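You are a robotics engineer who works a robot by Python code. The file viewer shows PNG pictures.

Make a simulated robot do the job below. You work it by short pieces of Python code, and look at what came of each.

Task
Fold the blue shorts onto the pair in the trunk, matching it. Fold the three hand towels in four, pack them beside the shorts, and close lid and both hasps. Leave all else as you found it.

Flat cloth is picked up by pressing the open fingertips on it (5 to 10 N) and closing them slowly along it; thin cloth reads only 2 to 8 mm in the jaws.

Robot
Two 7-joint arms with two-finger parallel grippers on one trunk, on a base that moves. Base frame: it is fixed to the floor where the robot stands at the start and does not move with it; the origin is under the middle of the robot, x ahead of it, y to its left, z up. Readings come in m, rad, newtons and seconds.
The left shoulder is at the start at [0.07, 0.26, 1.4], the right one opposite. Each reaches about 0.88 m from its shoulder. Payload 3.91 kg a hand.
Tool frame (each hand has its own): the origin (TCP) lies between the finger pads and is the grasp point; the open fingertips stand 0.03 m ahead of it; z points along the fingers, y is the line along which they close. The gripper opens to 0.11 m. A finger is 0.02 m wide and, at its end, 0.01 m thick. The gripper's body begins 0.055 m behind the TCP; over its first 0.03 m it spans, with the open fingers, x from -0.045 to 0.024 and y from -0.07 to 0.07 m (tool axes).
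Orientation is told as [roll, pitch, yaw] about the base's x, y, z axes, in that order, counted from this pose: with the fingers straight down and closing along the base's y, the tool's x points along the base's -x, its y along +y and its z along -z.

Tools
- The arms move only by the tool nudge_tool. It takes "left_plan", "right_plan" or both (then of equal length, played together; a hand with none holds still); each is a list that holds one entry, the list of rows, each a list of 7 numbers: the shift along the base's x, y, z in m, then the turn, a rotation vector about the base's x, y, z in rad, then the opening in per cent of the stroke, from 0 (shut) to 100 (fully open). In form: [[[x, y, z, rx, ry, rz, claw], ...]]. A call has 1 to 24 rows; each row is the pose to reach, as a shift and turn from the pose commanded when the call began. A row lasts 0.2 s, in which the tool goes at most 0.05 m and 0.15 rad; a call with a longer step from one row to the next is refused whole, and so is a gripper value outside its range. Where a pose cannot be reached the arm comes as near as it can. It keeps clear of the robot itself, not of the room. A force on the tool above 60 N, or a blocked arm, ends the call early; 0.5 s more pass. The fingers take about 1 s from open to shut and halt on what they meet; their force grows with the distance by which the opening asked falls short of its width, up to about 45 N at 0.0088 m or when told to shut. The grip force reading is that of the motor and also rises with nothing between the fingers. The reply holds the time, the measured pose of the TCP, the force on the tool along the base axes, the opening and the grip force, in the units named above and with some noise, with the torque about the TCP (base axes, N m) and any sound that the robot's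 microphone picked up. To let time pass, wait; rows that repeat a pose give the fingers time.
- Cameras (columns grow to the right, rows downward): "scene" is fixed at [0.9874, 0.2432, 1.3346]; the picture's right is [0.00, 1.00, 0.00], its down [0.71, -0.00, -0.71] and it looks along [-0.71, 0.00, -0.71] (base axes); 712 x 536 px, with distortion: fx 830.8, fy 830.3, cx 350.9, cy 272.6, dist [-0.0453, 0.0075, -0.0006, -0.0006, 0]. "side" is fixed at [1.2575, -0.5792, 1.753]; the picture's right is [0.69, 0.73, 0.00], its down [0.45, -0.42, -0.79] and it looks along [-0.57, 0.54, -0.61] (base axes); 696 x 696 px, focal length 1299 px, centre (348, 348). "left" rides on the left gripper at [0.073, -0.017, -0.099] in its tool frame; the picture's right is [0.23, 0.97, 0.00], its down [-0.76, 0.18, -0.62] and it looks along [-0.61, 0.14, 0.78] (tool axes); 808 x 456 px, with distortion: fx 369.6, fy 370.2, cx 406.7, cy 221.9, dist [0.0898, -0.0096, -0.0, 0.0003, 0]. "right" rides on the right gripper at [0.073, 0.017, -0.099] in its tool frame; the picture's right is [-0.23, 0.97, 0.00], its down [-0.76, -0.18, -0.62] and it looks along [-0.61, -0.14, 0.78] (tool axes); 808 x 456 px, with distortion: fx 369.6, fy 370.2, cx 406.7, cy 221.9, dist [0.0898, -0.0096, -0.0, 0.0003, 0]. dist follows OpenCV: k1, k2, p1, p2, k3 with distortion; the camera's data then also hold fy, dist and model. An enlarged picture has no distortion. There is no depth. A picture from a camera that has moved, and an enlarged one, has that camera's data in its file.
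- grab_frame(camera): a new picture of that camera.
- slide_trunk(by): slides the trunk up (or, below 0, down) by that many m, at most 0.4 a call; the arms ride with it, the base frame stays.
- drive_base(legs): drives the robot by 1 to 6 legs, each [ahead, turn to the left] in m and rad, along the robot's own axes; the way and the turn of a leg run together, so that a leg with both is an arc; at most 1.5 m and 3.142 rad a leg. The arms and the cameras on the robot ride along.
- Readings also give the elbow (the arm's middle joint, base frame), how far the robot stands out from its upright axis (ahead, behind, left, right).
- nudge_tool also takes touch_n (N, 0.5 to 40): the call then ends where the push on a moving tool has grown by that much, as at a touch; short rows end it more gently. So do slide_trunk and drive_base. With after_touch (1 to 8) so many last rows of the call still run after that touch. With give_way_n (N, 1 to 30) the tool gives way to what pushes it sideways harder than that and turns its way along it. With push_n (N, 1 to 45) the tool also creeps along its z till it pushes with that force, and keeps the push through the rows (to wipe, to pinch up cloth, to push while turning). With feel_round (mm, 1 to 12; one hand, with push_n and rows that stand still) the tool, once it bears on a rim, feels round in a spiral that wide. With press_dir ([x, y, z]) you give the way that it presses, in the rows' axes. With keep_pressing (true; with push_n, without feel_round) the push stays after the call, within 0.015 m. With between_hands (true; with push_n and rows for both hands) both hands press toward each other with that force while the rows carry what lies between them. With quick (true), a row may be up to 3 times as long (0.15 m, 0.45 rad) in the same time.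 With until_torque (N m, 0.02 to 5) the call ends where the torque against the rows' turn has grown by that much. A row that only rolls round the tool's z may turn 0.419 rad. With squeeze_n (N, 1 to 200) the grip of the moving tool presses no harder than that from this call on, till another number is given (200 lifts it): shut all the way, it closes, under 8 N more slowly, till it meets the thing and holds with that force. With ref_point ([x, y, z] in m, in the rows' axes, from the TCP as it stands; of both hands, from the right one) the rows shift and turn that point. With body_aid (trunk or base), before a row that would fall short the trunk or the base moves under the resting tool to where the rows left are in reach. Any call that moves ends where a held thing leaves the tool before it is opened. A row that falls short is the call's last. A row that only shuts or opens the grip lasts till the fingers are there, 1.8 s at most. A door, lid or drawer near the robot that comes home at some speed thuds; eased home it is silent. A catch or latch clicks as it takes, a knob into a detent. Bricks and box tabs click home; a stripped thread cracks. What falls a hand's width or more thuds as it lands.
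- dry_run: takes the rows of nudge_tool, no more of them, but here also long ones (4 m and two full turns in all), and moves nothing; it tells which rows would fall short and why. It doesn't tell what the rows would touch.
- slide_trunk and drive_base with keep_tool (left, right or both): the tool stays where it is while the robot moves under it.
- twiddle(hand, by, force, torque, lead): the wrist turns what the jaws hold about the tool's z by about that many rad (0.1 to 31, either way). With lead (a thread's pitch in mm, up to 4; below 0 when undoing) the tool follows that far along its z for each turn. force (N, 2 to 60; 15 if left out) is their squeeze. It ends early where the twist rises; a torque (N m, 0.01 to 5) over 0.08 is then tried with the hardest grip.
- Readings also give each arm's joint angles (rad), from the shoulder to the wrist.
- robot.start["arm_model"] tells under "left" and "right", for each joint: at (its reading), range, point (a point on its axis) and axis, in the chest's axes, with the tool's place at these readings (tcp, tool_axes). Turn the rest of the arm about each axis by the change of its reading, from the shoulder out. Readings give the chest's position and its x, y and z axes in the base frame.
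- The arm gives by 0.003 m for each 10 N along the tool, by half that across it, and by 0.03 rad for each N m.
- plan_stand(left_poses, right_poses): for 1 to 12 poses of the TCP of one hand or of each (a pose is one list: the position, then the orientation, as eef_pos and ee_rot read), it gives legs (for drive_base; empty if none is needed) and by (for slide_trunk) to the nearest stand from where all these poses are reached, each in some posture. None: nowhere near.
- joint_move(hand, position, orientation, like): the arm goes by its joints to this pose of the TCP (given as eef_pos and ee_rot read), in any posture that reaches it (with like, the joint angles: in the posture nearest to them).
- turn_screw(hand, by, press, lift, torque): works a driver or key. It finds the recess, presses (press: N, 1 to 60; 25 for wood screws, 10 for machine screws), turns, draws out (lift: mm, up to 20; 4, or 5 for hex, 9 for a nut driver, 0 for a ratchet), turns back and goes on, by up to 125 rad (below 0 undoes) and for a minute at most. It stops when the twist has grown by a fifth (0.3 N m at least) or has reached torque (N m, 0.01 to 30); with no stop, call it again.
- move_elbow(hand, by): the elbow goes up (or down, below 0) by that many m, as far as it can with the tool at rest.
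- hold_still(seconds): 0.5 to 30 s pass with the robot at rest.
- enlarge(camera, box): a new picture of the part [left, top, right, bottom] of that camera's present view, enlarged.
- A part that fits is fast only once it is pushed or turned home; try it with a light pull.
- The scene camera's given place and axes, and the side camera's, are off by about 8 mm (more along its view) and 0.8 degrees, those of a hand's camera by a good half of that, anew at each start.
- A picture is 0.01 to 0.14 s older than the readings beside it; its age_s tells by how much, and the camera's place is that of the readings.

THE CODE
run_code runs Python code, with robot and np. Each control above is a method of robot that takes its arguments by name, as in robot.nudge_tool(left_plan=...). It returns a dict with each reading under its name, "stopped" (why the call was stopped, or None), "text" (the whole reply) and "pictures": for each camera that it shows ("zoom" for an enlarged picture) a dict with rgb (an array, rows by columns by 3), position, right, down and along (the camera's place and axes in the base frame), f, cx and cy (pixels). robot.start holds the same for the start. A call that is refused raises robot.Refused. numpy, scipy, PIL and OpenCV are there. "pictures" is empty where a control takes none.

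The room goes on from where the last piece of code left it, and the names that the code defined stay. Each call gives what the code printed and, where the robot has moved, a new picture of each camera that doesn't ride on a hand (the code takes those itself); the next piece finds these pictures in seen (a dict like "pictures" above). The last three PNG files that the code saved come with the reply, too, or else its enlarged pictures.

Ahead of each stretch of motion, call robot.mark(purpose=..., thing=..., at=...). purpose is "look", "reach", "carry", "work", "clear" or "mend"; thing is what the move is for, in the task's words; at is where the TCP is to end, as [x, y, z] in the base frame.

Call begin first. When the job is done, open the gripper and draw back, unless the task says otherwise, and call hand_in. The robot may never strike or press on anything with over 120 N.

Request:
begin()

```text
The code runs in /workdir/runs/start0.
clock: 0.0
left_eef_pos: [0.4364, 0.4583, 0.9463]
left_ee_rot: [0.0, 0.002, 0.0]
left_ft_force: [0.0, 0.0, 0.0]
left_ft_torque: [0.0, 0.0, 0.0]
left_opening: 0.1102
left_finger_force: 0.0
left_joint angles: [1.031, 1.065, -1.452, 1.641, -1.225, -0.276, 2.084]
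left_elbow: [0.252, 0.576, 1.295]
right_eef_pos: [0.3866, 0.0141, 0.9313]
right_ee_rot: [-0.002, 0.0, 0.0]
right_ft_force: [0.0, 0.0, 0.0]
right_ft_torque: [0.0, 0.0, 0.0]
right_opening: 0.1102
right_finger_force: 0.0
right_joint angles: [0.202, -0.129, -0.763, 1.7, 0.129, -1.937, 0.649]
right_elbow: [0.167, -0.19, 1.04]
trunk travel left (down, up): [-0.91, 0.03]
robot x, y, heading: [-0.0033, 0.0003, 0.002]
stands out: [0.5, 0.28, 0.65, 0.32]
chest position: [0.0002, 0.0003, 1.4003]
chest axes: [[1.0, 0.0, -0.0001], [0.0, 1.0, -0.0002], [0.0001, 0.0002, 1.0]]
at 0 s; pictures: scene, side
```

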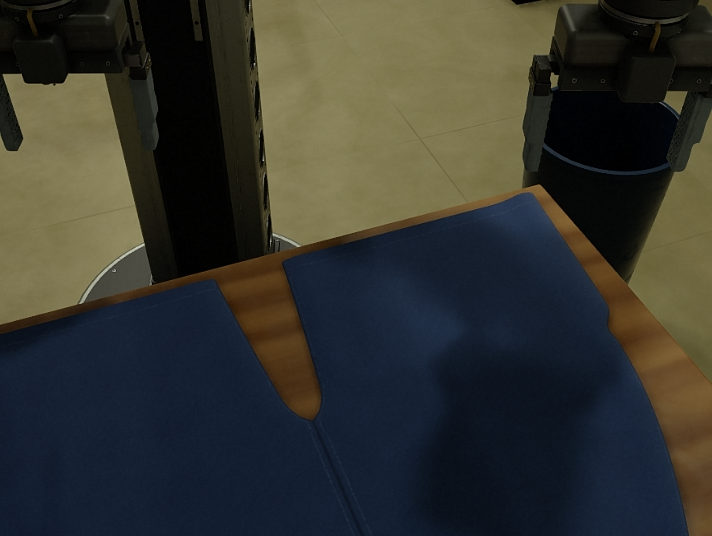

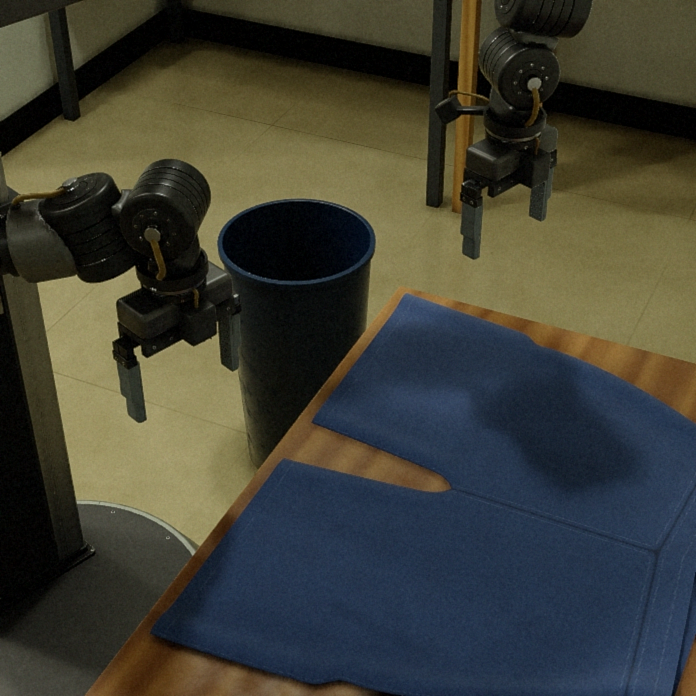

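```python
from PIL import Image
import json
print(robot.start.keys())
def save(p,name): Image.fromarray(p['rgb']).save(name)
L=robot.grab_frame(camera='left'); R=robot.grab_frame(camera='right')
print(L['text'])
save(L['pictures']['left'],'l.png'); save(R['pictures']['right'],'r.png')
for k,v in L['pictures']['left'].items():
    if k!='rgb': print(k,v)
print(robot.start['arm_model'])
print([x for x in dir(robot) if not x.startswith('_')])
```

```text
dict_keys(['stopped', 'text', 'clock', 'left_eef_pos', 'left_ee_rot', 'left_ft_force', 'left_ft_torque', 'left_opening', 'left_finger_force', 'left_joint angles', 'left_elbow', 'right_eef_pos', 'right_ee_rot', 'right_ft_force', 'right_ft_torque', 'right_opening', 'right_finger_force', 'right_joint angles', 'right_elbow', 'trunk travel left (down, up)', 'robot x, y, heading', 'stands out', 'chest position', 'chest axes', 'pictures', 'arm_model'])
taken
position [0.3637 0.4412 1.0447]
right [-2.285e-01  9.735e-01 -4.000e-04]
down [0.7617 0.1791 0.6226]
along [ 0.6061  0.1419 -0.7825]
f 369.6
cx 406.7
cy 221.9
fy 370.2
dist [ 0.0898 -0.0096 -0.      0.0003  0.    ]
model radial
age_s 0.025
{'left': {'at': [1.03097, 1.06413, -1.45159, 1.64043, -1.22574, -0.27576, 2.08322], 'range': [[-1.15192, 2.96706], [-0.40143, 2.56563], [-2.56563, 2.56563], [0.03491, 2.51327], [-1.46608, 1.46608], [-2.00713, 2.00713], [-3.00197, 3.00197]], 'point': [[0.0698, 0.1874, 0.0001], [0.0698, 0.2598, 0.0001], [0.1171, 0.3591, -0.0281], [0.2523, 0.5758, -0.1048], [0.4468, 0.4762, -0.189], [0.4364, 0.4578, -0.2636], [0.4363, 0.4578, -0.3186]], 'axis': [[0.0, -1.0, -0.0002], [0.514, -0.0002, 0.8578], [-0.4162, -0.8745, 0.2491], [-0.4211, -0.0575, -0.9052], [-0.4712, -0.8389, 0.2725], [-0.8718, 0.4899, 0.0007], [0.0008, -0.0001, 1.0]], 'slides': [False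, False, False, False, False, False, False], 'tcp': [0.4362, 0.4578, -0.4536], 'tool_axes': [[-1.0, -0.0005, 0.0008], [-0.0005, 1.0, 0.0001], [-0.0008, 0.0001, -1.0]]}, 'right': {'at': [0.20281, -0.12915, -0.76253, 1.69995, 0.12985, -1.93819, 0.64909], 'range': [[-1.15192, 2.96706], [-0.40143, 2.56563], [-2.56563, 2.56563], [0.03491, 2.51327], [-1.46608, 1.46608], [-2.00713, 2.00713], [-3.00197, 3.00197]], 'point': [[0.0698, -0.1881, 0.0], [0.0698, -0.2605, 0.0], [0.0925, -0.2459, -0.1102], [0.1668, -0.1905, -0.3603], [0.3286, -0.03, -0.3066], [0.3863, 0.0138, -0.2788], [0.3863, 0.0137, -0.3338]], 'axis': [[0.0, -1.0, -0.0002], [-0.9795, 0.0001, -0.2015], [0.1998, 0.129, -0.9713], [0.6954, -0.717, 0.0478], [0.287, 0.2161, -0.9332], [0.6042, -0.7968, 0.0013], [0.0009, -0.001, -1.0]], 'slides': [False, False, False, False, False, False, False], 'tcp': [0.3864, 0.0136, -0.4688], 'tool_axes': [[-1.0, 0.0002, -0.0009], [0.0002, 1.0, -0.001], [0.0009, -0.001, -1.0]]}}
['Refused', 'start']
at 0 s; pictures: l.png, r.png
```

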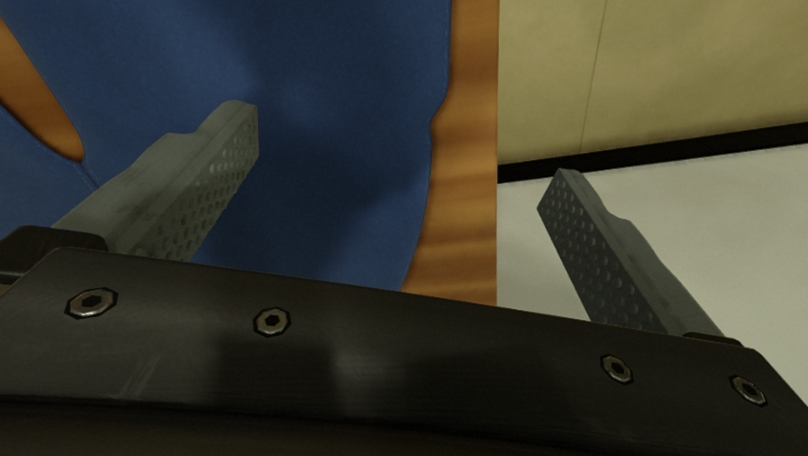

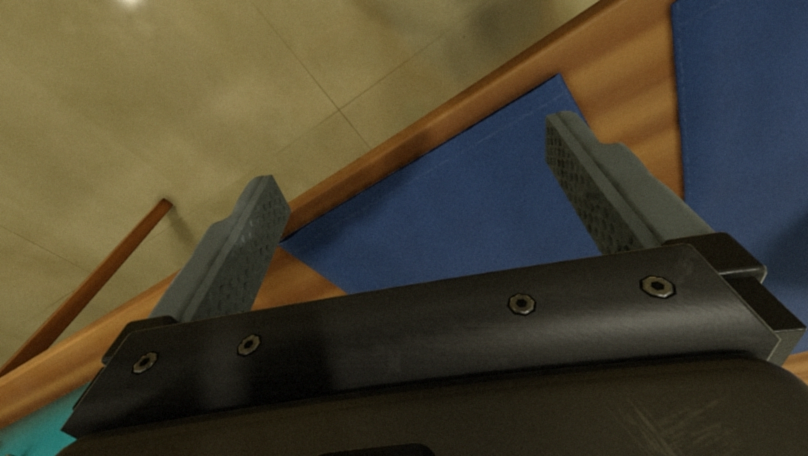

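```python
import cv2
from scipy.spatial.transform import Rotation as Rot
np.set_printoptions(precision=4,suppress=True)
def K_of(p):
    return np.array([[p['f'],0,p['cx']],[0,p.get('fy',p['f']),p['cy']],[0,0,1.]]), np.array(p.get('dist',[0,0,0,0,0]) if p.get('dist',None) is not None else [0,0,0,0,0],float)
def Rc(p): return np.array([p['right'],p['down'],p['along']],float).T
def ray(p,uv):
    K,d=K_of(p)
    xy=cv2.undistortPoints(np.array(uv,float).reshape(-1,1,2),K,d).reshape(-1,2)
    v=np.c_[xy,np.ones(len(xy))]@Rc(p).T
    v/=np.linalg.norm(v,axis=1)[:,None]
    return np.array(p['position'],float),(v[0] if np.ndim(uv)==1 else v)
def onz(p,uv,z):
    o,v=ray(p,uv)
    t=(z-o[2])/v[...,2]
    return o+v*np.asarray(t)[...,None]
def proj(p,X):
    K,d=K_of(p); X=np.asarray(X,float)
    Xc=(X.reshape(-1,3)-np.array(p['position']))@Rc(p)
    x=Xc[:,0]/Xc[:,2]; y=Xc[:,1]/Xc[:,2]; r2=x*x+y*y
    k=1+d[0]*r2+d[1]*r2*r2+d[4]*r2**3
    xd=x*k+2*d[2]*x*y+d[3]*(r2+2*x*x); yd=y*k+d[2]*(r2+2*y*y)+2*d[3]*x*y
    uv=np.c_[K[0,0]*xd+K[0,2],K[1,1]*yd+K[1,2]]
    uv[(Xc[:,2]<=0.01)|(r2>4)]=-1e4
    return uv[0] if X.ndim==1 else uv
def tri(*obs):
    A=np.zeros((3,3));b=np.zeros(3);rs=[]
    for p,uv in obs:
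        o,v=ray(p,uv);M=np.eye(3)-np.outer(v,v);A+=M;b+=M@o;rs.append((o,M))
    X=np.linalg.solve(A,b)
    return X,[round(float(np.linalg.norm(M@(X-o))),4) for o,M in rs]
S0=robot.start['pictures']['scene'];D0=robot.start['pictures']['side']
L0=L['pictures']['left'];R0=R['pictures']['right']
for n,a,b in [('crotch',(314,420),(452,489)),('Lout',(530,192),(405,294)),('Lin',(283,262),(313,423)),('Rin',(216,281),(282,460)),('tcorner',(540,185),(401,288))]:
    print(n,tri((S0,a),(D0,b)))
print(tri((S0,(314,420)),(D0,(452,489)),(L0,(82,161))))
print(tri((S0,(216,281)),(D0,(282,460)),(R0,(559,74))))
print(tri((D0,(151,632)),(R0,(281,241))))
```

```text
crotch (array([0.5849, 0.2123, 0.7546]), [0.0027, 0.0027])
Lout (array([0.2913, 0.4369, 0.7576]), [0.0044, 0.0044])
Lin (array([0.3983, 0.1753, 0.7561]), [0.0039, 0.0039])
Rin (array([0.4179, 0.1105, 0.7507]), [0.0028, 0.0028])
tcorner (array([0.2683, 0.4529, 0.7483]), [0.0048, 0.0048])
(array([0.5859, 0.2124, 0.7555]), [0.003, 0.0026, 0.0009])
(array([0.4209, 0.112 , 0.7543]), [0.0025, 0.0048, 0.0042])
(array([ 0.5231, -0.147 ,  0.754 ]), [0.0018, 0.0018])
at 0 s; pictures: none, as the robot has not moved
```

```python
ST={'r':robot.start}
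R00=np.diag([-1.,1,-1])
def upd(r):
    if 'left_eef_pos' in r: ST['r']=r
    return r
def pos(h): return np.array(ST['r'][h+'_eef_pos'],float)
def rot(h): return Rot.from_euler('xyz',ST['r'][h+'_ee_rot'])
def opn(h): return ST['r'][h+'_opening']
CLAW={'left':100.,'right':100.}
def E(r=0,p=0,y=0): return Rot.from_euler('xyz',[r,p,y],degrees=True)
def show(r=None,hands=('left','right')):
    r=r or ST['r']
    print('t',r.get('clock'),'stopped',r.get('stopped'),'base',r.get('robot x, y, heading'),'chest z',r['chest position'][2])
    for h in hands:
        print(' ',h,np.array(r[h+'_eef_pos']),np.degrees(r[h+'_ee_rot']).round(1),'F',r[h+'_ft_force'],'open',r[h+'_opening'],'grip',r[h+'_finger_force'])
def seg_rows(p0,q0,c0,wps,ns):
    rows=[];p,q,c=p0,q0,c0
    for (p1,q1,c1),n in zip(wps,ns):
        rv=(q1*q.inv()).as_rotvec()
        for i in range(1,n+1):
            t=i/n
            rows.append(list(p+(p1-p)*t-p0)+list((Rot.from_rotvec(rv*t)*q*q0.inv()).as_rotvec())+[float(np.clip(c+(c1-c)*t,0,100))])
        p,q,c=p1,q1,c1
    return rows
def fill(h,wps):
    p,q,c=pos(h),rot(h),CLAW[h];out=[]
    for w in wps:
        w=list(w)+[None]*(3-len(w))
        p=p if w[0] is None else np.array(w[0],float); q=q if w[1] is None else w[1]; c=c if w[2] is None else w[2]
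        out.append((p,q,c))
    return out
def need(h,wps,step,astep):
    p,q=pos(h),rot(h);ns=[]
    for p1,q1,c1 in wps:
        ns.append(max(1,int(np.ceil(np.linalg.norm(p1-p)/step-1e-6)),int(np.ceil((q1*q.inv()).magnitude()/astep-1e-6))));p,q=p1,q1
    return ns
def plan(left=None,right=None,step=0.045,astep=0.14):
    W={h:fill(h,w) for h,w in (('left',left),('right',right)) if w}
    ns=np.max([need(h,W[h],step,astep) for h in W],axis=0)
    return {h:seg_rows(pos(h),rot(h),CLAW[h],W[h],ns) for h in W}
def rebase(rows,prev):
    qp=Rot.from_rotvec(prev[3:6])
    return [list(np.array(r[:3])-prev[:3])+list((Rot.from_rotvec(r[3:6])*qp.inv()).as_rotvec())+[r[6]] for r in rows]
def play(P,**kw):
    n=len(next(iter(P.values())));i=0
    while i<n:
        j=min(n,i+24);a={}
        for h in P:
            rows=P[h][i:j] if i==0 else rebase(P[h][i:j],np.array(P[h][i-1]))
            a[h+'_plan']=[[[float(x) for x in r] for r in rows]]
        r=upd(robot.nudge_tool(**a,**kw))
        for h in P: CLAW[h]=P[h][j-1][6]
        if r['stopped']: print('STOP:',r['stopped']);break
        i=j
    return r
def go(left=None,right=None,step=0.045,astep=0.14,**kw):
    return play(plan(left,right,step,astep),**kw)
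def dry(left=None,right=None,P=None):
    if P is None: P=plan(left,right,step=0.12,astep=0.4)
    n=len(next(iter(P.values())))
    idx=np.unique(np.linspace(0,n-1,min(n,24)).round().astype(int))
    r=robot.dry_run(**{h+'_plan':[[[float(x) for x in P[h][i]] for i in idx]] for h in P});print(r['text']);return r
def grab(c,name=None):
    p=robot.grab_frame(camera=c)['pictures'][c]
    if name: save(p,name)
    return p
tg=[([0.36,-0.2,1.33],E(0,-15,-5))]
dry(right=tg)
```

```text
right hand would fall short: row 1, 2, 3, 4 (row 1: the arm would meet the robot's body; short by 0.086 m and 0.052 rad; the last pose is in reach with the trunk moved by -0.05 m; with body_aid the robot looks for a place from which the rows are in reach)
at 0 s; pictures: scene, side
```

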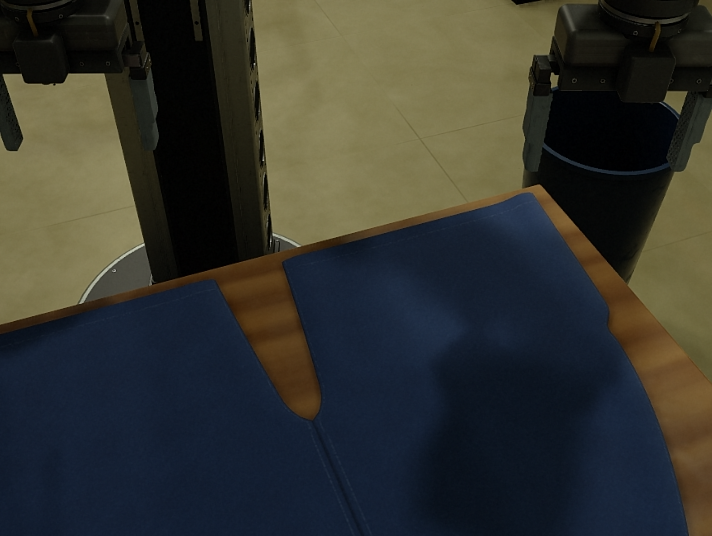

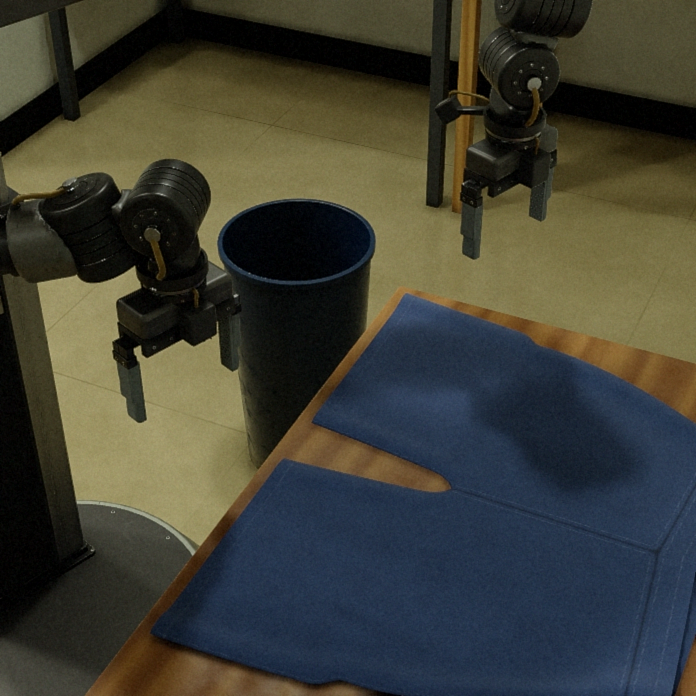

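```python
AM=robot.start['arm_model']
from scipy.optimize import least_squares
def fk(h,q,pts=False):
    m=AM[h];R=np.eye(3);t=np.zeros(3);P=[]
    for i in range(7):
        a=np.array(m['axis'][i]);a=a/np.linalg.norm(a);c=np.array(m['point'][i])
        P.append(R@c+t)
        Ri=Rot.from_rotvec(a*(q[i]-m['at'][i])).as_matrix()
        t=R@(c-Ri@c)+t;R=R@Ri
    p=R@np.array(m['tcp'])+t;Rt=R@np.array(m['tool_axes']).T
    return (p,Rt,np.array(P)) if pts else (p,Rt)
def chest():
    return np.array(ST['r']['chest position']),np.array(ST['r']['chest axes']).T
def ik(h,p,q,q0,C=None,w=0.01):
    c,Rch=C or chest();pl=Rch.T@(np.array(p)-c);Rl=Rch.T@q.as_matrix()@R00
    rg=np.array(AM[h]['range']);q0=np.clip(q0,rg[:,0]+1e-3,rg[:,1]-1e-3)
    def f(x):
        a,b=fk(h,x);return np.r_[a-pl,0.3*Rot.from_matrix(b@Rl.T).as_rotvec(),w*(x-q0)]
    s=least_squares(f,q0,bounds=(rg[:,0],rg[:,1]));return s.x,np.linalg.norm(s.fun[:6])
print(fk('left',np.zeros(7),True));print(fk('right',np.zeros(7),True))
for q0 in ([1.03,1.06,-1.45,1.64,-1.2,-0.27,2.08],[1.03,1.06,1.45,1.64,1.2,0.27,-2.08],ST['r']['right_joint angles']):
    x,e=ik('right',[0.40,-0.3,1.25],E(0,-20,0),np.array(q0));print(x,e,fk('right',x,True)[2][3])
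def dry(left=None,right=None,P=None):
    if P is None: P=plan(left,right,step=0.06,astep=0.2)
    n=len(next(iter(P.values())))
    idx=np.unique(np.linspace(0,n-1,min(n,24)).round().astype(int))
    r=robot.dry_run(**{h+'_plan':[[[float(x) for x in P[h][i]] for i in idx]] for h in P});print(r['text']);return r
dry(right=[([0.44,-0.15,1.0],E(0,-15,0)),([0.45,-0.3,1.25],E(0,-20,0))])
dry(right=[([0.40,-0.2,0.98],E(0,-15,0)),([0.45,-0.3,1.2],E(0,-20,0))])
```

```text
(array([ 0.0699,  0.2599, -0.878 ]), array([[-1.    , -0.0001,  0.0001],
       [-0.0001,  1.    ,  0.0003],
       [-0.0001,  0.0003, -1.    ]]), array([[ 0.0698,  0.1874,  0.0001],
       [ 0.0698,  0.2598,  0.0001],
       [ 0.0699,  0.2598, -0.1134],
       [ 0.1009,  0.2599, -0.3783],
       [ 0.0699,  0.2599, -0.6104],
       [ 0.0699,  0.2599, -0.688 ],
       [ 0.0699,  0.2599, -0.743 ]]))
(array([ 0.0696, -0.2603, -0.878 ]), array([[-1.    , -0.0002,  0.    ],
       [-0.0002,  1.    ,  0.0002],
       [-0.    ,  0.0002, -1.    ]]), array([[ 0.0698, -0.1881,  0.    ],
       [ 0.0698, -0.2605, -0.    ],
       [ 0.0698, -0.2605, -0.1135],
       [ 0.1008, -0.2604, -0.3784],
       [ 0.0698, -0.2604, -0.6105],
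       [ 0.0697, -0.2604, -0.688 ],
       [ 0.0697, -0.2604, -0.743 ]]))
[ 2.5774  0.7612 -2.5656  2.5082 -0.8606 -0.0682  3.002 ] 0.027162621562673003 [ 0.2444 -0.5094  0.2273]
[ 2.5226 -0.4014  2.5656  2.361   0.641   0.044  -3.002 ] 0.084936408933011 [ 0.2968 -0.1283  0.274 ]
[ 1.0609  0.9129 -1.6267  2.5133  1.4661 -2.0071  0.1349] 0.12573234196723926 [ 0.2922 -0.541  -0.1264]
right hand would fall short: row 5, 6, 7, 8, 9 (row 5: the arm would meet the robot's body; short by 0.041 m and 0.017 rad; the last pose is in reach with the trunk moved by -0.1 m; with body_aid the robot looks for a place from which the rows are in reach)
right hand would fall short: row 5, 6, 7, 8, 9 (row 5: the arm would meet the robot's body; short by 0.048 m and 0.017 rad; the last pose is in reach with the trunk moved by -0.15 m; with body_aid the robot looks for a place from which the rows are in reach)
at 0 s; pictures: scene, side
```

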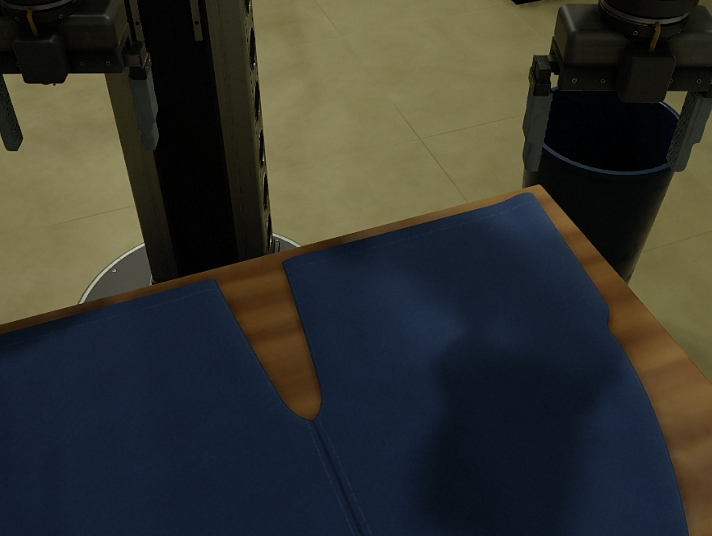

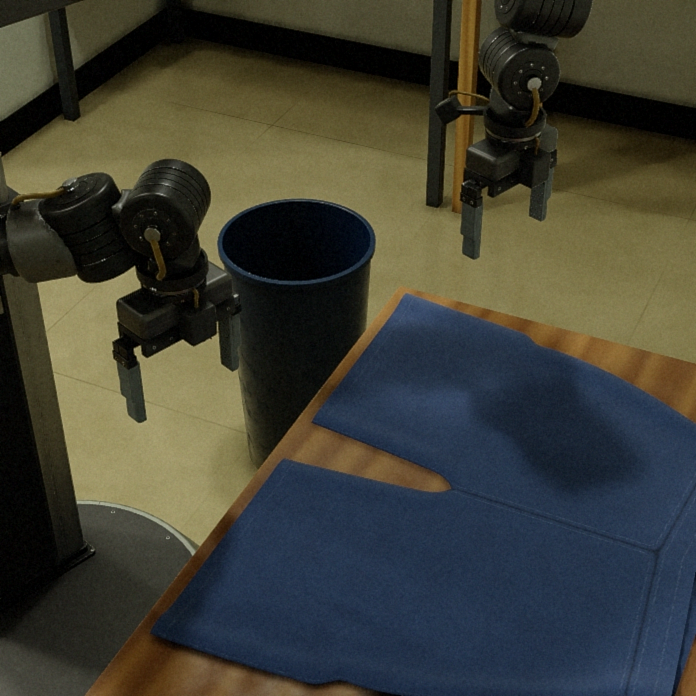

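```python
print(fk('right',np.array(ST['r']['left_joint angles']),True))
rng=np.random.default_rng(0)
def iks(h,p,q,n=40,C=None):
    rg=np.array(AM[h]['range']);out=[]
    for i in range(n):
        x,e=ik(h,p,q,rng.uniform(rg[:,0],rg[:,1]),C,w=1e-4)
        if e<1e-3: out.append((float(np.min(np.minimum(x-rg[:,0],rg[:,1]-x))),x,fk(h,x,True)[2][3]))
    out.sort(key=lambda a:-a[0]);return out
for p,q in [([0.48,-0.32,1.2],E(0,-25,0)),([0.5,-0.32,1.25],E(0,-25,-10))]:
    print(p)
    for m,x,el in iks('right',p,q)[:8]: print(round(m,2),x,el)
```

```text
(array([ 0.436 , -0.4586, -0.4538]), array([[-1.    ,  0.0013, -0.0004],
       [ 0.0013,  1.    ,  0.0001],
       [ 0.0004,  0.0001, -1.    ]]), array([[ 0.0698, -0.1881,  0.    ],
       [ 0.0698, -0.2605, -0.    ],
       [ 0.1169, -0.3598, -0.0282],
       [ 0.252 , -0.5766, -0.105 ],
       [ 0.4464, -0.477 , -0.1892],
       [ 0.4361, -0.4586, -0.2638],
       [ 0.4361, -0.4587, -0.3188]]))
[0.48, -0.32, 1.2]
0.05 [-0.8272  2.4148  0.6245  2.3261 -0.8502 -0.289   2.9482] [ 0.3038 -0.4984  0.181 ]
0.05 [-0.8616  2.3822  0.693   2.3263 -0.9117 -0.2885  2.949 ] [ 0.3039 -0.5067  0.1695]
0.05 [-0.8761  2.37    0.7206  2.3264 -0.9356 -0.2882  2.9493] [ 0.304  -0.5097  0.1648]
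0.05 [-0.8809  2.3661  0.7297  2.3264 -0.9433 -0.2881  2.9494] [ 0.3041 -0.5107  0.1633]
0.05 [-0.9166  2.3397  0.7949  2.3266 -0.9976 -0.2876  2.95  ] [ 0.3044 -0.5171  0.1525]
0.05 [ 1.8503  0.9301 -1.7577  2.328  -1.4049 -0.2823  2.9541] [ 0.3122 -0.5457  0.0635]
0.02 [-1.1354  2.2411  1.1514  2.3277 -1.2571 -0.2844  2.9529] [ 0.3084 -0.5394  0.097 ]
0.01 [-0.728   2.5572  0.3852  2.3255 -0.6079 -0.2909  2.9449] [ 0.3055 -0.4596  0.2212]
[0.5, -0.32, 1.25]
at 0 s; pictures: none, as the robot has not moved
```

```python
pL=[0.44,-0.40,1.15];qL=E(0,-20,0)
x,e=ik('right',pL,qL,np.array(ST['r']['left_joint angles']),w=1e-3);print(x,e)
robot.mark(purpose='look',thing='trunk and hand towels',at=pL)
r=upd(robot.joint_move(hand='right',position=pL,orientation=list(qL.as_euler('xyz')),like=[float(v) for v in x]))
show();print(r['right_joint angles'])
R1=grab('right','r.png')
```

```text
[ 1.4869  1.2036 -1.4383  2.2989 -1.4661 -0.2953  2.6401] 1.0736974194642243e-05
t 3.2 stopped None base [-0.0033, 0.0003, 0.002] chest z 1.4005
  left [0.4366 0.4584 0.9461] [0.  0.1 0. ] F [0.2, -0.1, 0.1] open 0.1102 grip 0.1
  right [ 0.44   -0.4003  1.15  ] [ -0.1 -20.1   0.2] F [0.4, 0.0, 0.2] open 0.1102 grip 0.2
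[1.529, 1.208, -1.496, 2.3, -1.442, -0.298, 2.637]
at 3 s; pictures: scene, side, r.png
```

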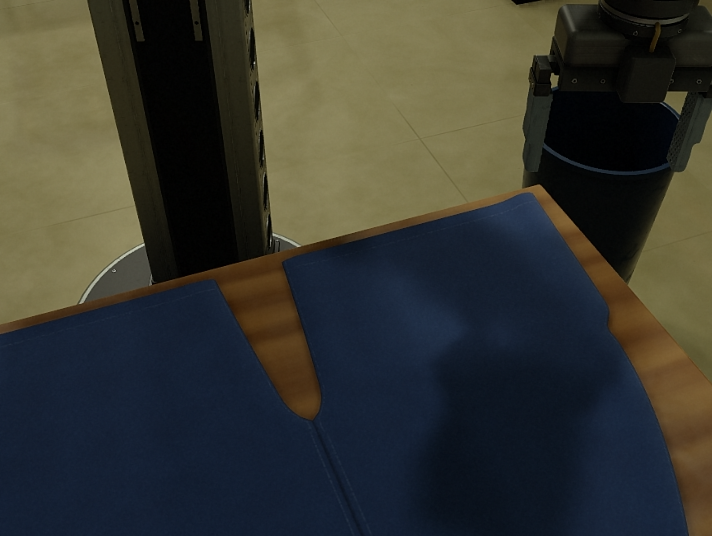

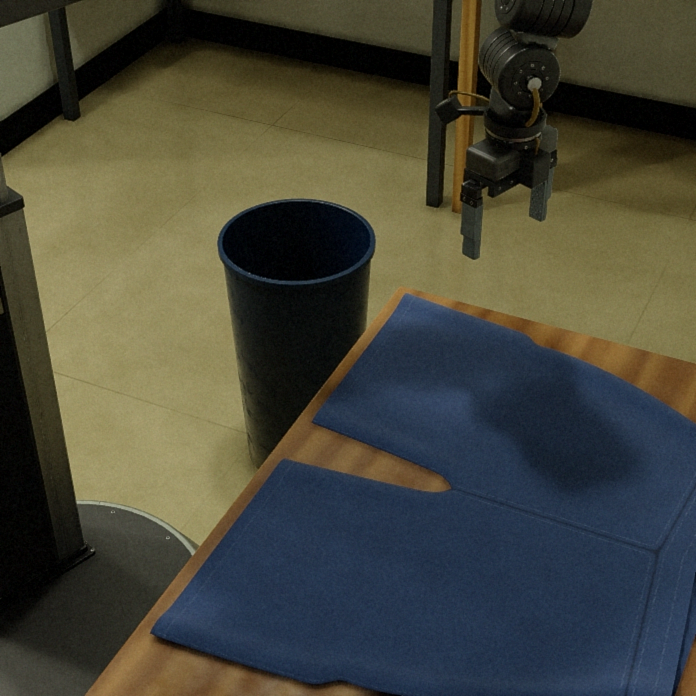

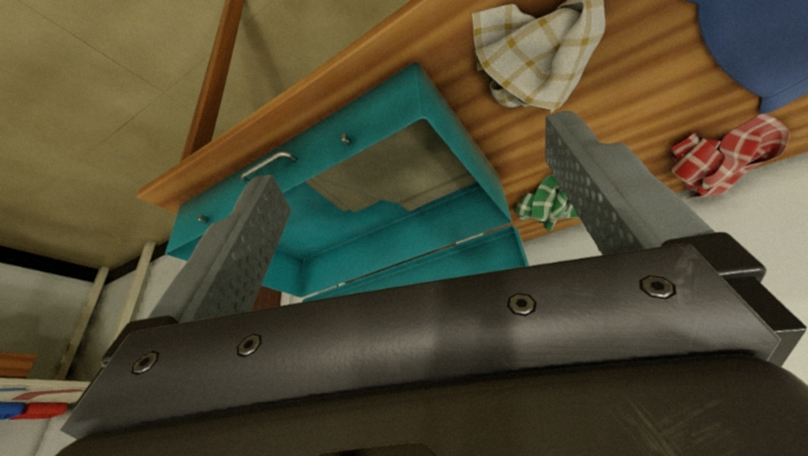

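```python
from PIL import ImageDraw
ZT=0.752
for p,pts in [(S0,[(0,324),(540,185),(711,382)]),(D0,[(86,695),(401,288),(695,364)]),(R1,[(138,194),(412,0)])]:
    X=onz(p,pts,ZT);print(X,[np.degrees(np.arctan2(*(X[i+1]-X[i])[[1,0]])) for i in range(len(X)-1)])
def zoom(cam,box,name):
    p=robot.enlarge(camera=cam,box=box)['pictures']['zoom'];save(p,name);return p
Z1=zoom('right',[430,0,808,250],'z1.png');Z2=zoom('right',[130,40,550,320],'z2.png')
print(Z1['rgb'].shape,Z1['f'])
```

```text
[[ 0.4721 -0.0869  0.752 ]
 [ 0.2655  0.454   0.752 ]
 [ 0.5409  0.5619  0.752 ]] [np.float64(110.90946577682215), np.float64(21.391159090328998)]
[[ 0.5392 -0.2365  0.752 ]
 [ 0.2784  0.4441  0.752 ]
 [ 0.6421  0.5925  0.752 ]] [np.float64(110.96440062992036), np.float64(22.195489391956915)]
[[ 0.8162 -0.9715  0.752 ]
 [ 0.5898 -0.3948  0.752 ]] [np.float64(111.43501092842008)]
(455, 808, 3) 692.0
at 3 s; pictures: z1.png, z2.png
```

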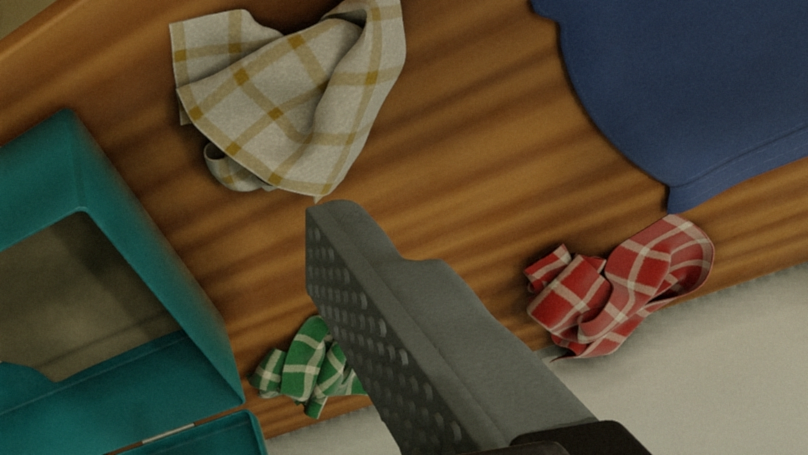

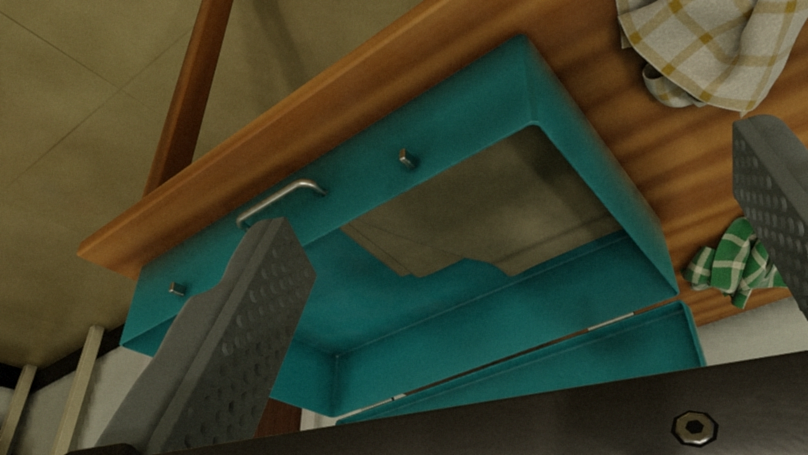

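```python
TA=np.radians(21.2);TO=np.array([0.272,0.450,0.])
RT=Rot.from_euler('z',TA)
def W(a,b=None,z=None):
    X=np.array(a,float) if b is None else np.array([a,b,z],float)
    return RT.apply(X)+TO
def T(X): return RT.inv().apply(np.array(X,float)-TO)
def Q(yaw=0,pitch=0,roll=0): return RT*E(roll,pitch,yaw)
def top(p,name=None,z=None,ar=(-0.05,0.8),br=(0.05,-1.6),s=700,grid=0.1,gain=1.0,mask=None):
    z=ZT if z is None else z
    A=np.arange(ar[1],ar[0],-1/s);B=np.arange(br[0],br[1],-1/s)
    bb,aa=np.meshgrid(B,A);X=W(np.c_[aa.ravel(),bb.ravel(),np.full(aa.size,z)])
    uv=proj(p,X).reshape(*aa.shape,2).astype(np.float32)
    im=cv2.remap(p['rgb'],uv[...,0],uv[...,1],cv2.INTER_CUBIC)
    im=np.clip(im*gain,0,255).astype(np.uint8)
    if name:
        o=im.copy()
        if grid:
            g=o.copy()
            for a in np.arange(np.ceil(ar[0]/grid)*grid,ar[1],grid):
                y=int(round((ar[1]-a)*s));cv2.line(g,(0,y),(o.shape[1],y),(255,255,255),1)
            for b in np.arange(np.ceil(br[1]/grid)*grid,br[0],grid):
                x=int(round((br[0]-b)*s));cv2.line(g,(x,0),(x,o.shape[0]),(255,255,255),1)
            o=cv2.addWeighted(o,0.75,g,0.25,0)
            for a in np.arange(np.ceil(ar[0]/grid)*grid,ar[1],grid):
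                y=int(round((ar[1]-a)*s));cv2.putText(o,'%.2f'%a,(2,y-2),0,0.4,(255,255,0),1)
            for b in np.arange(np.ceil(br[1]/grid)*grid,br[0],grid):
                x=int(round((br[0]-b)*s));cv2.putText(o,'%.2f'%b,(x+2,12),0,0.4,(255,255,0),1)
        Image.fromarray(o).save(name)
    return im
S1=seen['scene'];D1=seen['side']
_=top(R1,'t1.png',gain=1.3);_=top(D1,'t2.png',br=(0.05,-0.9),gain=1.3);_=top(S1,'t3.png',br=(0.05,-0.9),gain=1.5)
print(T([0,0,0]),T(S0['position']),T(D0['position']))
```

```text
[-0.4163 -0.3212  0.    ] [ 0.5922 -0.4515  1.3346] [ 0.5466 -1.3159  1.753 ]
at 3 s; pictures: t1.png, t2.png, t3.png
```

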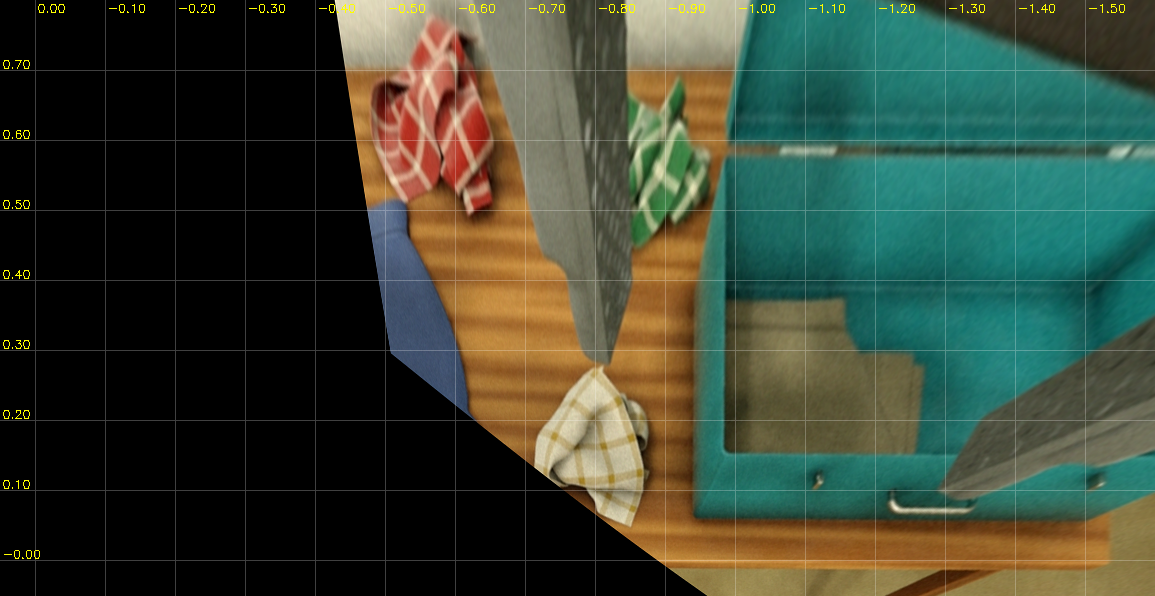

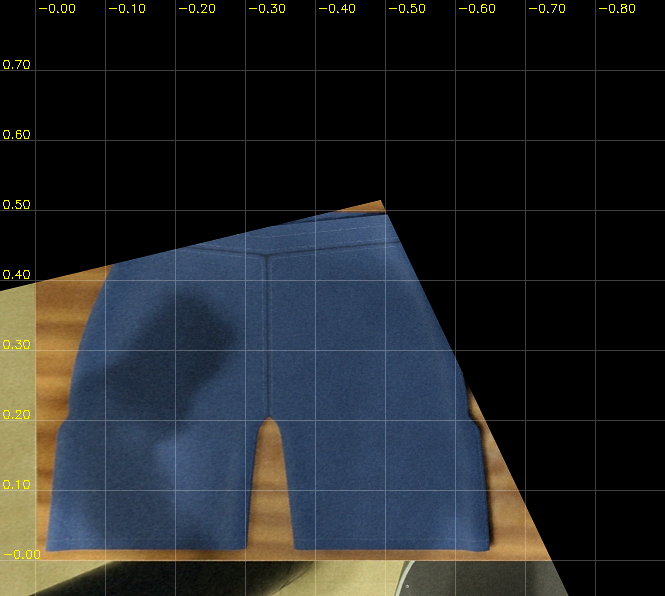

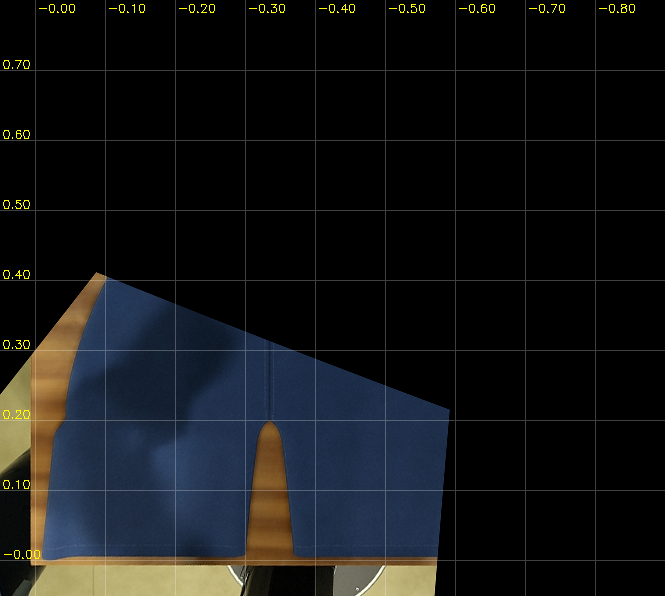

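```python
Z3=zoom('right',[295,105,485,225],'z3.png')
im=np.clip((Z3['rgb'].astype(float)-20)*2.6,0,255).astype(np.uint8);Image.fromarray(im).save('z3.png')
_=top(Z3,'t1.png',z=0.765,ar=(0.0,0.5),br=(-0.9,-1.4),s=1600,gain=2.2,grid=0.05)
```

```text
at 3 s; pictures: z3.png, t1.png
```

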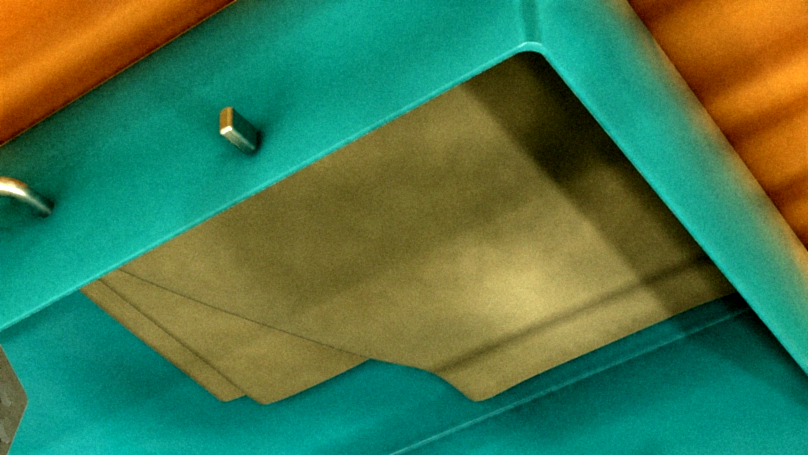

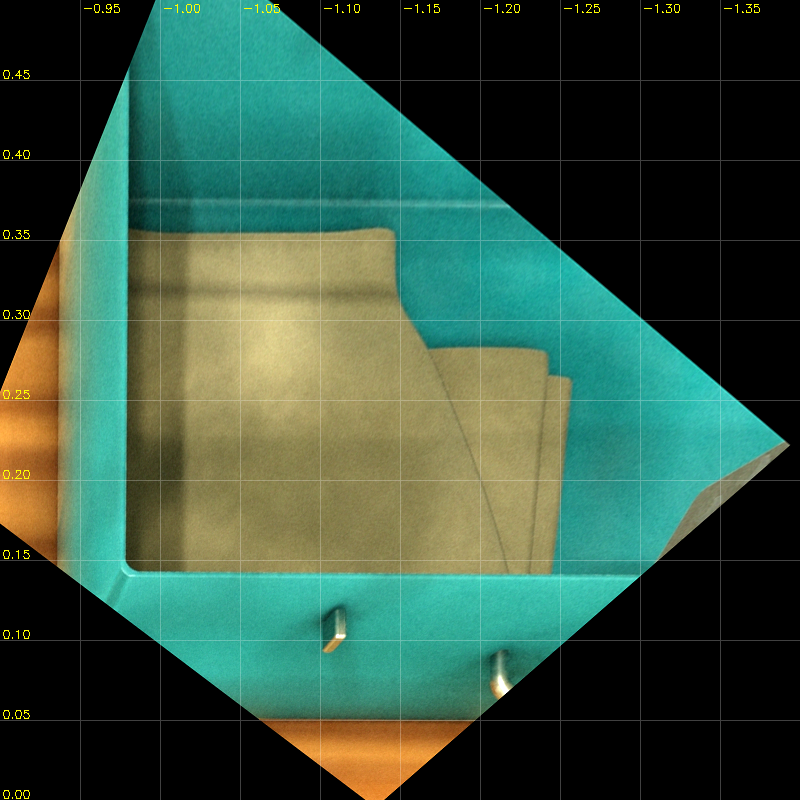

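```python
print('bin rim near-left',tri((S1,(610,176)),(D1,(375,240))))
for z in (0.45,0.5,0.55,0.6):
    print(z,T(onz(D1,[(218,243),(376,240),(297,199),(297,285)],z)).round(3).tolist(),T(onz(S1,[(610,176),(560,160),(668,163)],z)).round(3).tolist())
print('column foot',tri((S1,(273,250)),(D1,(93,549))))
for z in (0.1,0.2,0.3): print(z,onz(D1,[(93,549),(0,617),(82,502),(150,517),(197,552)],z).round(3).tolist(),onz(S1,[(79,301),(110,262),(142,244),(300,246)],z).round(3).tolist())
print('leg foot',T(onz(R0,(167,201),0)))
def P6(p,q): return [float(v) for v in list(p)+list(q.as_euler('xyz'))]
zt=0.785
lp=[P6(W(0.47,-0.16,zt),Q(0,-30)),P6(W(0.47,-0.33,zt+0.15),Q(0,-30)),P6(W(0.47,-0.51,zt+0.02),Q(0,-30))]
rp=[P6(W(0.04,-0.04,zt),Q(0,0)),P6(W(0.04,-0.33,zt+0.25),Q(0,0)),P6(W(0.04,-0.62,zt+0.02),Q(0,0))]
r=robot.plan_stand(left_poses=lp,right_poses=rp);print(r['text'])
r=robot.plan_stand(left_poses=rp,right_poses=lp);print(r['text'])
```

```text
bin rim near-left (array([0.0728, 0.6055, 0.6364]), [0.0187, 0.0187])
0.45 [[-0.518, 0.374, 0.45], [-0.262, 0.506, 0.45], [-0.457, 0.572, 0.45], [-0.327, 0.318, 0.45]] [[-0.292, 0.369, 0.45], [-0.362, 0.312, 0.45], [-0.286, 0.486, 0.45]]
0.5 [[-0.477, 0.309, 0.5], [-0.231, 0.436, 0.5], [-0.419, 0.499, 0.5], [-0.293, 0.255, 0.5]] [[-0.242, 0.322, 0.5], [-0.308, 0.269, 0.5], [-0.237, 0.433, 0.5]]
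0.55 [[-0.436, 0.244, 0.55], [-0.2, 0.367, 0.55], [-0.38, 0.427, 0.55], [-0.26, 0.192, 0.55]] [[-0.192, 0.276, 0.55], [-0.254, 0.226, 0.55], [-0.187, 0.38, 0.55]]
0.6 [[-0.395, 0.179, 0.6], [-0.169, 0.297, 0.6], [-0.342, 0.354, 0.6], [-0.226, 0.129, 0.6]] [[-0.142, 0.23, 0.6], [-0.2, 0.183, 0.6], [-0.137, 0.327, 0.6]]
column foot (array([-0.0478,  0.098 ,  0.3047]), [0.0385, 0.0385])
0.1 [[-0.176, 0.17, 0.1], [-0.154, -0.027, 0.1], [-0.285, 0.222, 0.1], [-0.17, 0.288, 0.1], [-0.047, 0.296, 0.1]] [[-0.168, -0.312, 0.1], [-0.282, -0.271, 0.1], [-0.338, -0.213, 0.1], [-0.332, 0.133, 0.1]]
0.2 [[-0.089, 0.125, 0.2], [-0.069, -0.061, 0.2], [-0.191, 0.173, 0.2], [-0.084, 0.235, 0.2], [0.032, 0.243, 0.2]] [[-0.074, -0.267, 0.2], [-0.179, -0.23, 0.2], [-0.231, -0.176, 0.2], [-0.225, 0.142, 0.2]]
0.3 [[-0.002, 0.079, 0.3], [0.016, -0.094, 0.3], [-0.098, 0.125, 0.3], [0.002, 0.183, 0.3], [0.111, 0.19, 0.3]] [[0.019, -0.222, 0.3], [-0.076, -0.188, 0.3], [-0.124, -0.139, 0.3], [-0.118, 0.151, 0.3]]
leg foot [ 0.0473 -1.4769  0.    ]
legs: None
by: None
legs: None
by: None
at 3 s; pictures: scene, side
```

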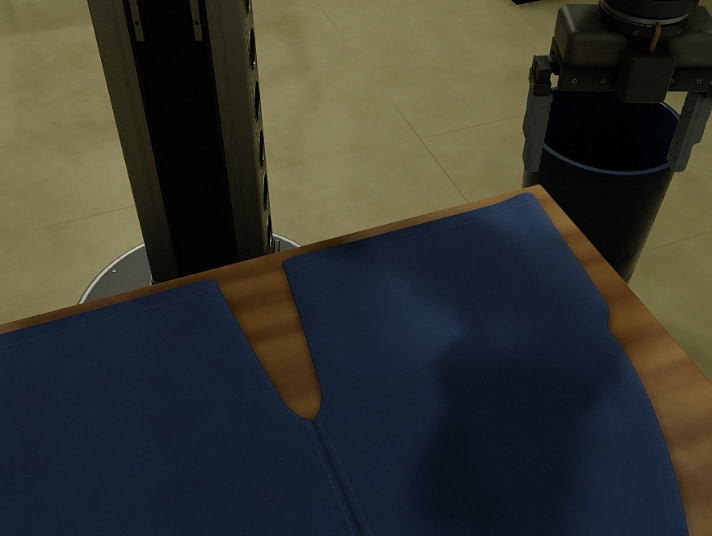

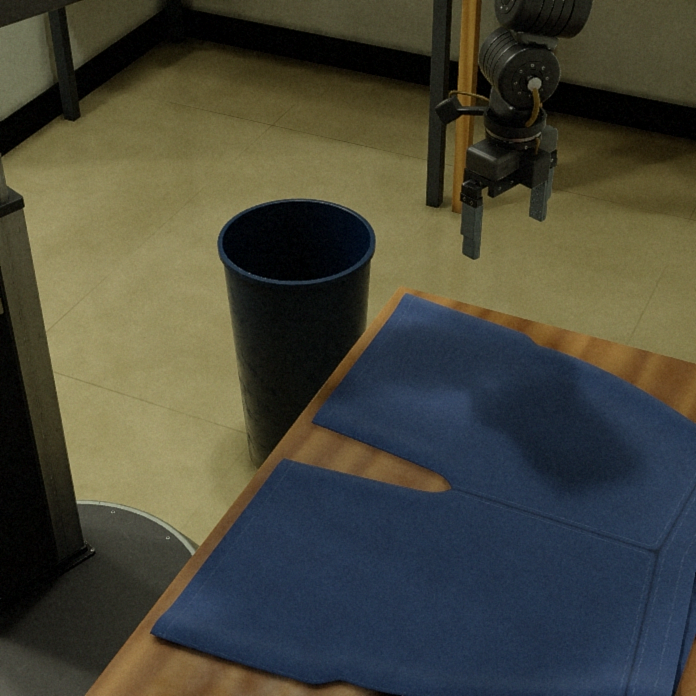

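```python
def axes0(h):
    m=AM[h];R=np.eye(3);out=[]
    for i in range(7):
        a=np.array(m['axis'][i]);a/=np.linalg.norm(a);out.append(R@a);R=R@Rot.from_rotvec(a*(0-m['at'][i])).as_matrix()
    return np.array(out).round(2)
print(axes0('left'));print(axes0('right'))
```

```text
[[ 0. -1. -0.]
 [ 1. -0. -0.]
 [-0. -0.  1.]
 [ 0. -1. -0.]
 [ 1.  0.  0.]
 [ 0. -1. -0.]
 [-0. -0.  1.]]
[[ 0. -1. -0.]
 [-1.  0. -0.]
 [ 0.  0. -1.]
 [ 0. -1. -0.]
 [-1. -0.  0.]
 [ 0. -1. -0.]
 [ 0.  0. -1.]]
at 3 s; pictures: none, as the robot has not moved
```

```python
import time
AX={h:axes0(h).round() for h in AM};PT={h:fk(h,np.zeros(7),True)[2] for h in AM};TC={h:fk(h,np.zeros(7))[0] for h in AM}
RG=np.array(AM['left']['range'])
def bfk(h,q):
    n=len(q);R=np.tile(np.eye(3),(n,1,1));t=np.zeros((n,3));P=[];A=[]
    for i in range(7):
        a=AX[h][i];c=PT[h][i];P.append(R@c+t);A.append(R@a)
        Kx=np.array([[0,-a[2],a[1]],[a[2],0,-a[0]],[-a[1],a[0],0]])
        Ri=np.eye(3)+np.sin(q[:,i])[:,None,None]*Kx+(1-np.cos(q[:,i]))[:,None,None]*(Kx@Kx)
        t=np.einsum('nij,nj->ni',R,c-Ri@c)+t;R=R@Ri
    return R@TC[h]+t,R@R00,np.stack(P,1),np.stack(A,1)
def bik(h,p,Rt,q0,it=40,mg=0.05):
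    q=np.array(q0,float).copy();lo=RG[:,0]+mg;hi=RG[:,1]-mg;lo=lo.copy();lo[3]=0.3
    for k in range(it):
        a,b,P,A=bfk(h,q)
        e=np.c_[p-a,0.3*Rot.from_matrix(Rt@b.transpose(0,2,1)).as_rotvec()]
        J=np.concatenate([np.cross(A,a[:,None]-P),0.3*A],2).transpose(0,2,1)
        g=np.einsum('nij,ni->nj',J,e)
        act=~(((q<=lo+1e-6)&(g<0))|((q>=hi-1e-6)&(g>0)));J=J*act[:,None,:]
        dq=np.einsum('nij,ni->nj',J,np.linalg.solve(J@J.transpose(0,2,1)+0.0015*np.eye(6),e[...,None])[...,0])
        s=np.minimum(1,0.4/np.maximum(1e-9,np.abs(dq).max(1)))
        q=np.clip(q+dq*s[:,None],lo,hi)
    a,b,P,A=bfk(h,q)
    e=np.linalg.norm(np.c_[p-a,0.3*Rot.from_matrix(Rt@b.transpose(0,2,1)).as_rotvec()],axis=1)
    return q,e,P,a
QN=np.array([0.9,0.8,-1.3,1.6,-1.1,-0.5,1.8])
def clear(P,a):
    pts=np.concatenate([P[:,3:4],(P[:,3:4]+P[:,4:5])/2,P[:,4:7],a[:,None]],1)
    d=np.maximum(np.abs(pts[...,:2]-[-0.03,0])-[0.13,0.12],0)
    return np.linalg.norm(d,axis=2).min(1)-0.07
def feas(h,poses,stands):
    # poses: (Tpos, Rot in T); stands: n x (a,b,heading deg,chest z)
    stands=np.array(stands,float);Rb=Rot.from_euler('z',stands[:,2:3],degrees=True).inv();c=stands[:,[0,1,3]]
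    q=np.tile(QN,(len(stands),1));ee=[];cc=[];qs=[]
    for p,o in poses:
        q,e,P,a=bik(h,Rb.apply(np.array(p)-c),(Rb*o).as_matrix()@R00,q,it=25)
        ee.append(e);cc.append(np.minimum(clear(P,a),P[:,3,2]+stands[:,3]-0.85));qs.append(q)
    return np.array(ee).T,np.array(cc).T,np.array(qs).transpose(1,0,2)
import itertools
SS=np.array(list(itertools.product(np.arange(-0.42,-0.17,0.04),np.arange(-0.6,-0.14,0.05),np.arange(-50,51,10),[1.1,1.2,1.3])))
t0=time.time()
far=[((0.47,-0.16,0.78),E(0,-35,0)),((0.47,-0.33,0.93),E(0,-35,0)),((0.47,-0.51,0.80),E(0,-35,0))]
near=[((0.05,-0.04,0.78),E(0,0,0)),((0.05,-0.33,1.02),E(0,0,0)),((0.05,-0.62,0.80),E(0,0,0))]
for hf,hn in (('left','right'),('right','left')):
    e1,c1,_=feas(hf,far,SS);e2,c2,_=feas(hn,near,SS)
    sc=np.c_[e1,e2].max(1)+np.maximum(0,-np.c_[c1,c2].min(1))
    for i in np.argsort(sc)[:8]: print(hf,SS[i],round(sc[i],3),e1[i].round(3),e2[i].round(3),c2[i].round(2))
print(time.time()-t0)
```

```text
left [ -0.3   -0.25 -10.     1.2 ] 0.104 [0.   0.   0.09] [0.104 0.098 0.   ] [0.15 0.26 0.29]
left [ -0.26  -0.2  -10.     1.1 ] 0.113 [0.    0.    0.088] [0.113 0.104 0.   ] [0.14 0.21 0.26]
left [ -0.34  -0.25 -10.     1.2 ] 0.114 [0.    0.    0.114] [0.108 0.071 0.   ] [0.17 0.27 0.29]
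left [ -0.3   -0.15 -20.     1.2 ] 0.115 [0.    0.    0.115] [0.085 0.045 0.   ] [0.15 0.25 0.31]
left [ -0.22  -0.15 -20.     1.2 ] 0.116 [0.    0.001 0.07 ] [0.116 0.095 0.   ] [0.08 0.21 0.31]
left [ -0.38  -0.25 -10.     1.1 ] 0.12 [0.    0.014 0.12 ] [0.114 0.032 0.   ] [0.17 0.24 0.27]
left [ -0.22  -0.15 -20.     1.1 ] 0.12 [0.    0.    0.052] [0.12  0.085 0.   ] [0.12 0.18 0.27]
left [ -0.26  -0.2  -10.     1.2 ] 0.121 [0.    0.    0.109] [0.121 0.116 0.   ] [0.12 0.24 0.3 ]
right [-0.18 -0.55 30.    1.3 ] 0.074 [0.074 0.    0.   ] [0.    0.06  0.055] [0.27 0.18 0.01]
right [-0.22 -0.6  40.    1.3 ] 0.088 [0.088 0.    0.   ] [0.    0.    0.055] [0.28 0.21 0.04]
right [-0.22 -0.55 30.    1.3 ] 0.092 [0.092 0.    0.   ] [0.    0.039 0.057] [0.27 0.2  0.04]
right [-0.3 -0.5 20.   1.1] 0.103 [0.076 0.    0.   ] [0.    0.037 0.103] [0.24 0.21 0.17]
right [-0.18 -0.6  50.    1.3 ] 0.103 [0.033 0.    0.   ] [0. 0. 0.] [ 0.28  0.18 -0.07]
right [-0.3  -0.45 10.    1.1 ] 0.105 [0.103 0.    0.   ] [0.    0.08  0.105] [0.24 0.23 0.17]
right [-0.34 -0.55 30.    1.1 ] 0.106 [0.092 0.    0.   ] [0.    0.    0.106] [0.23 0.23 0.16]
right [-0.18 -0.55 40.    1.3 ] 0.106 [0.036 0.    0.   ] [0.   0.03 0.  ] [ 0.26  0.17 -0.07]
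2.164001703262329
at 3 s; pictures: none, as the robot has not moved
```

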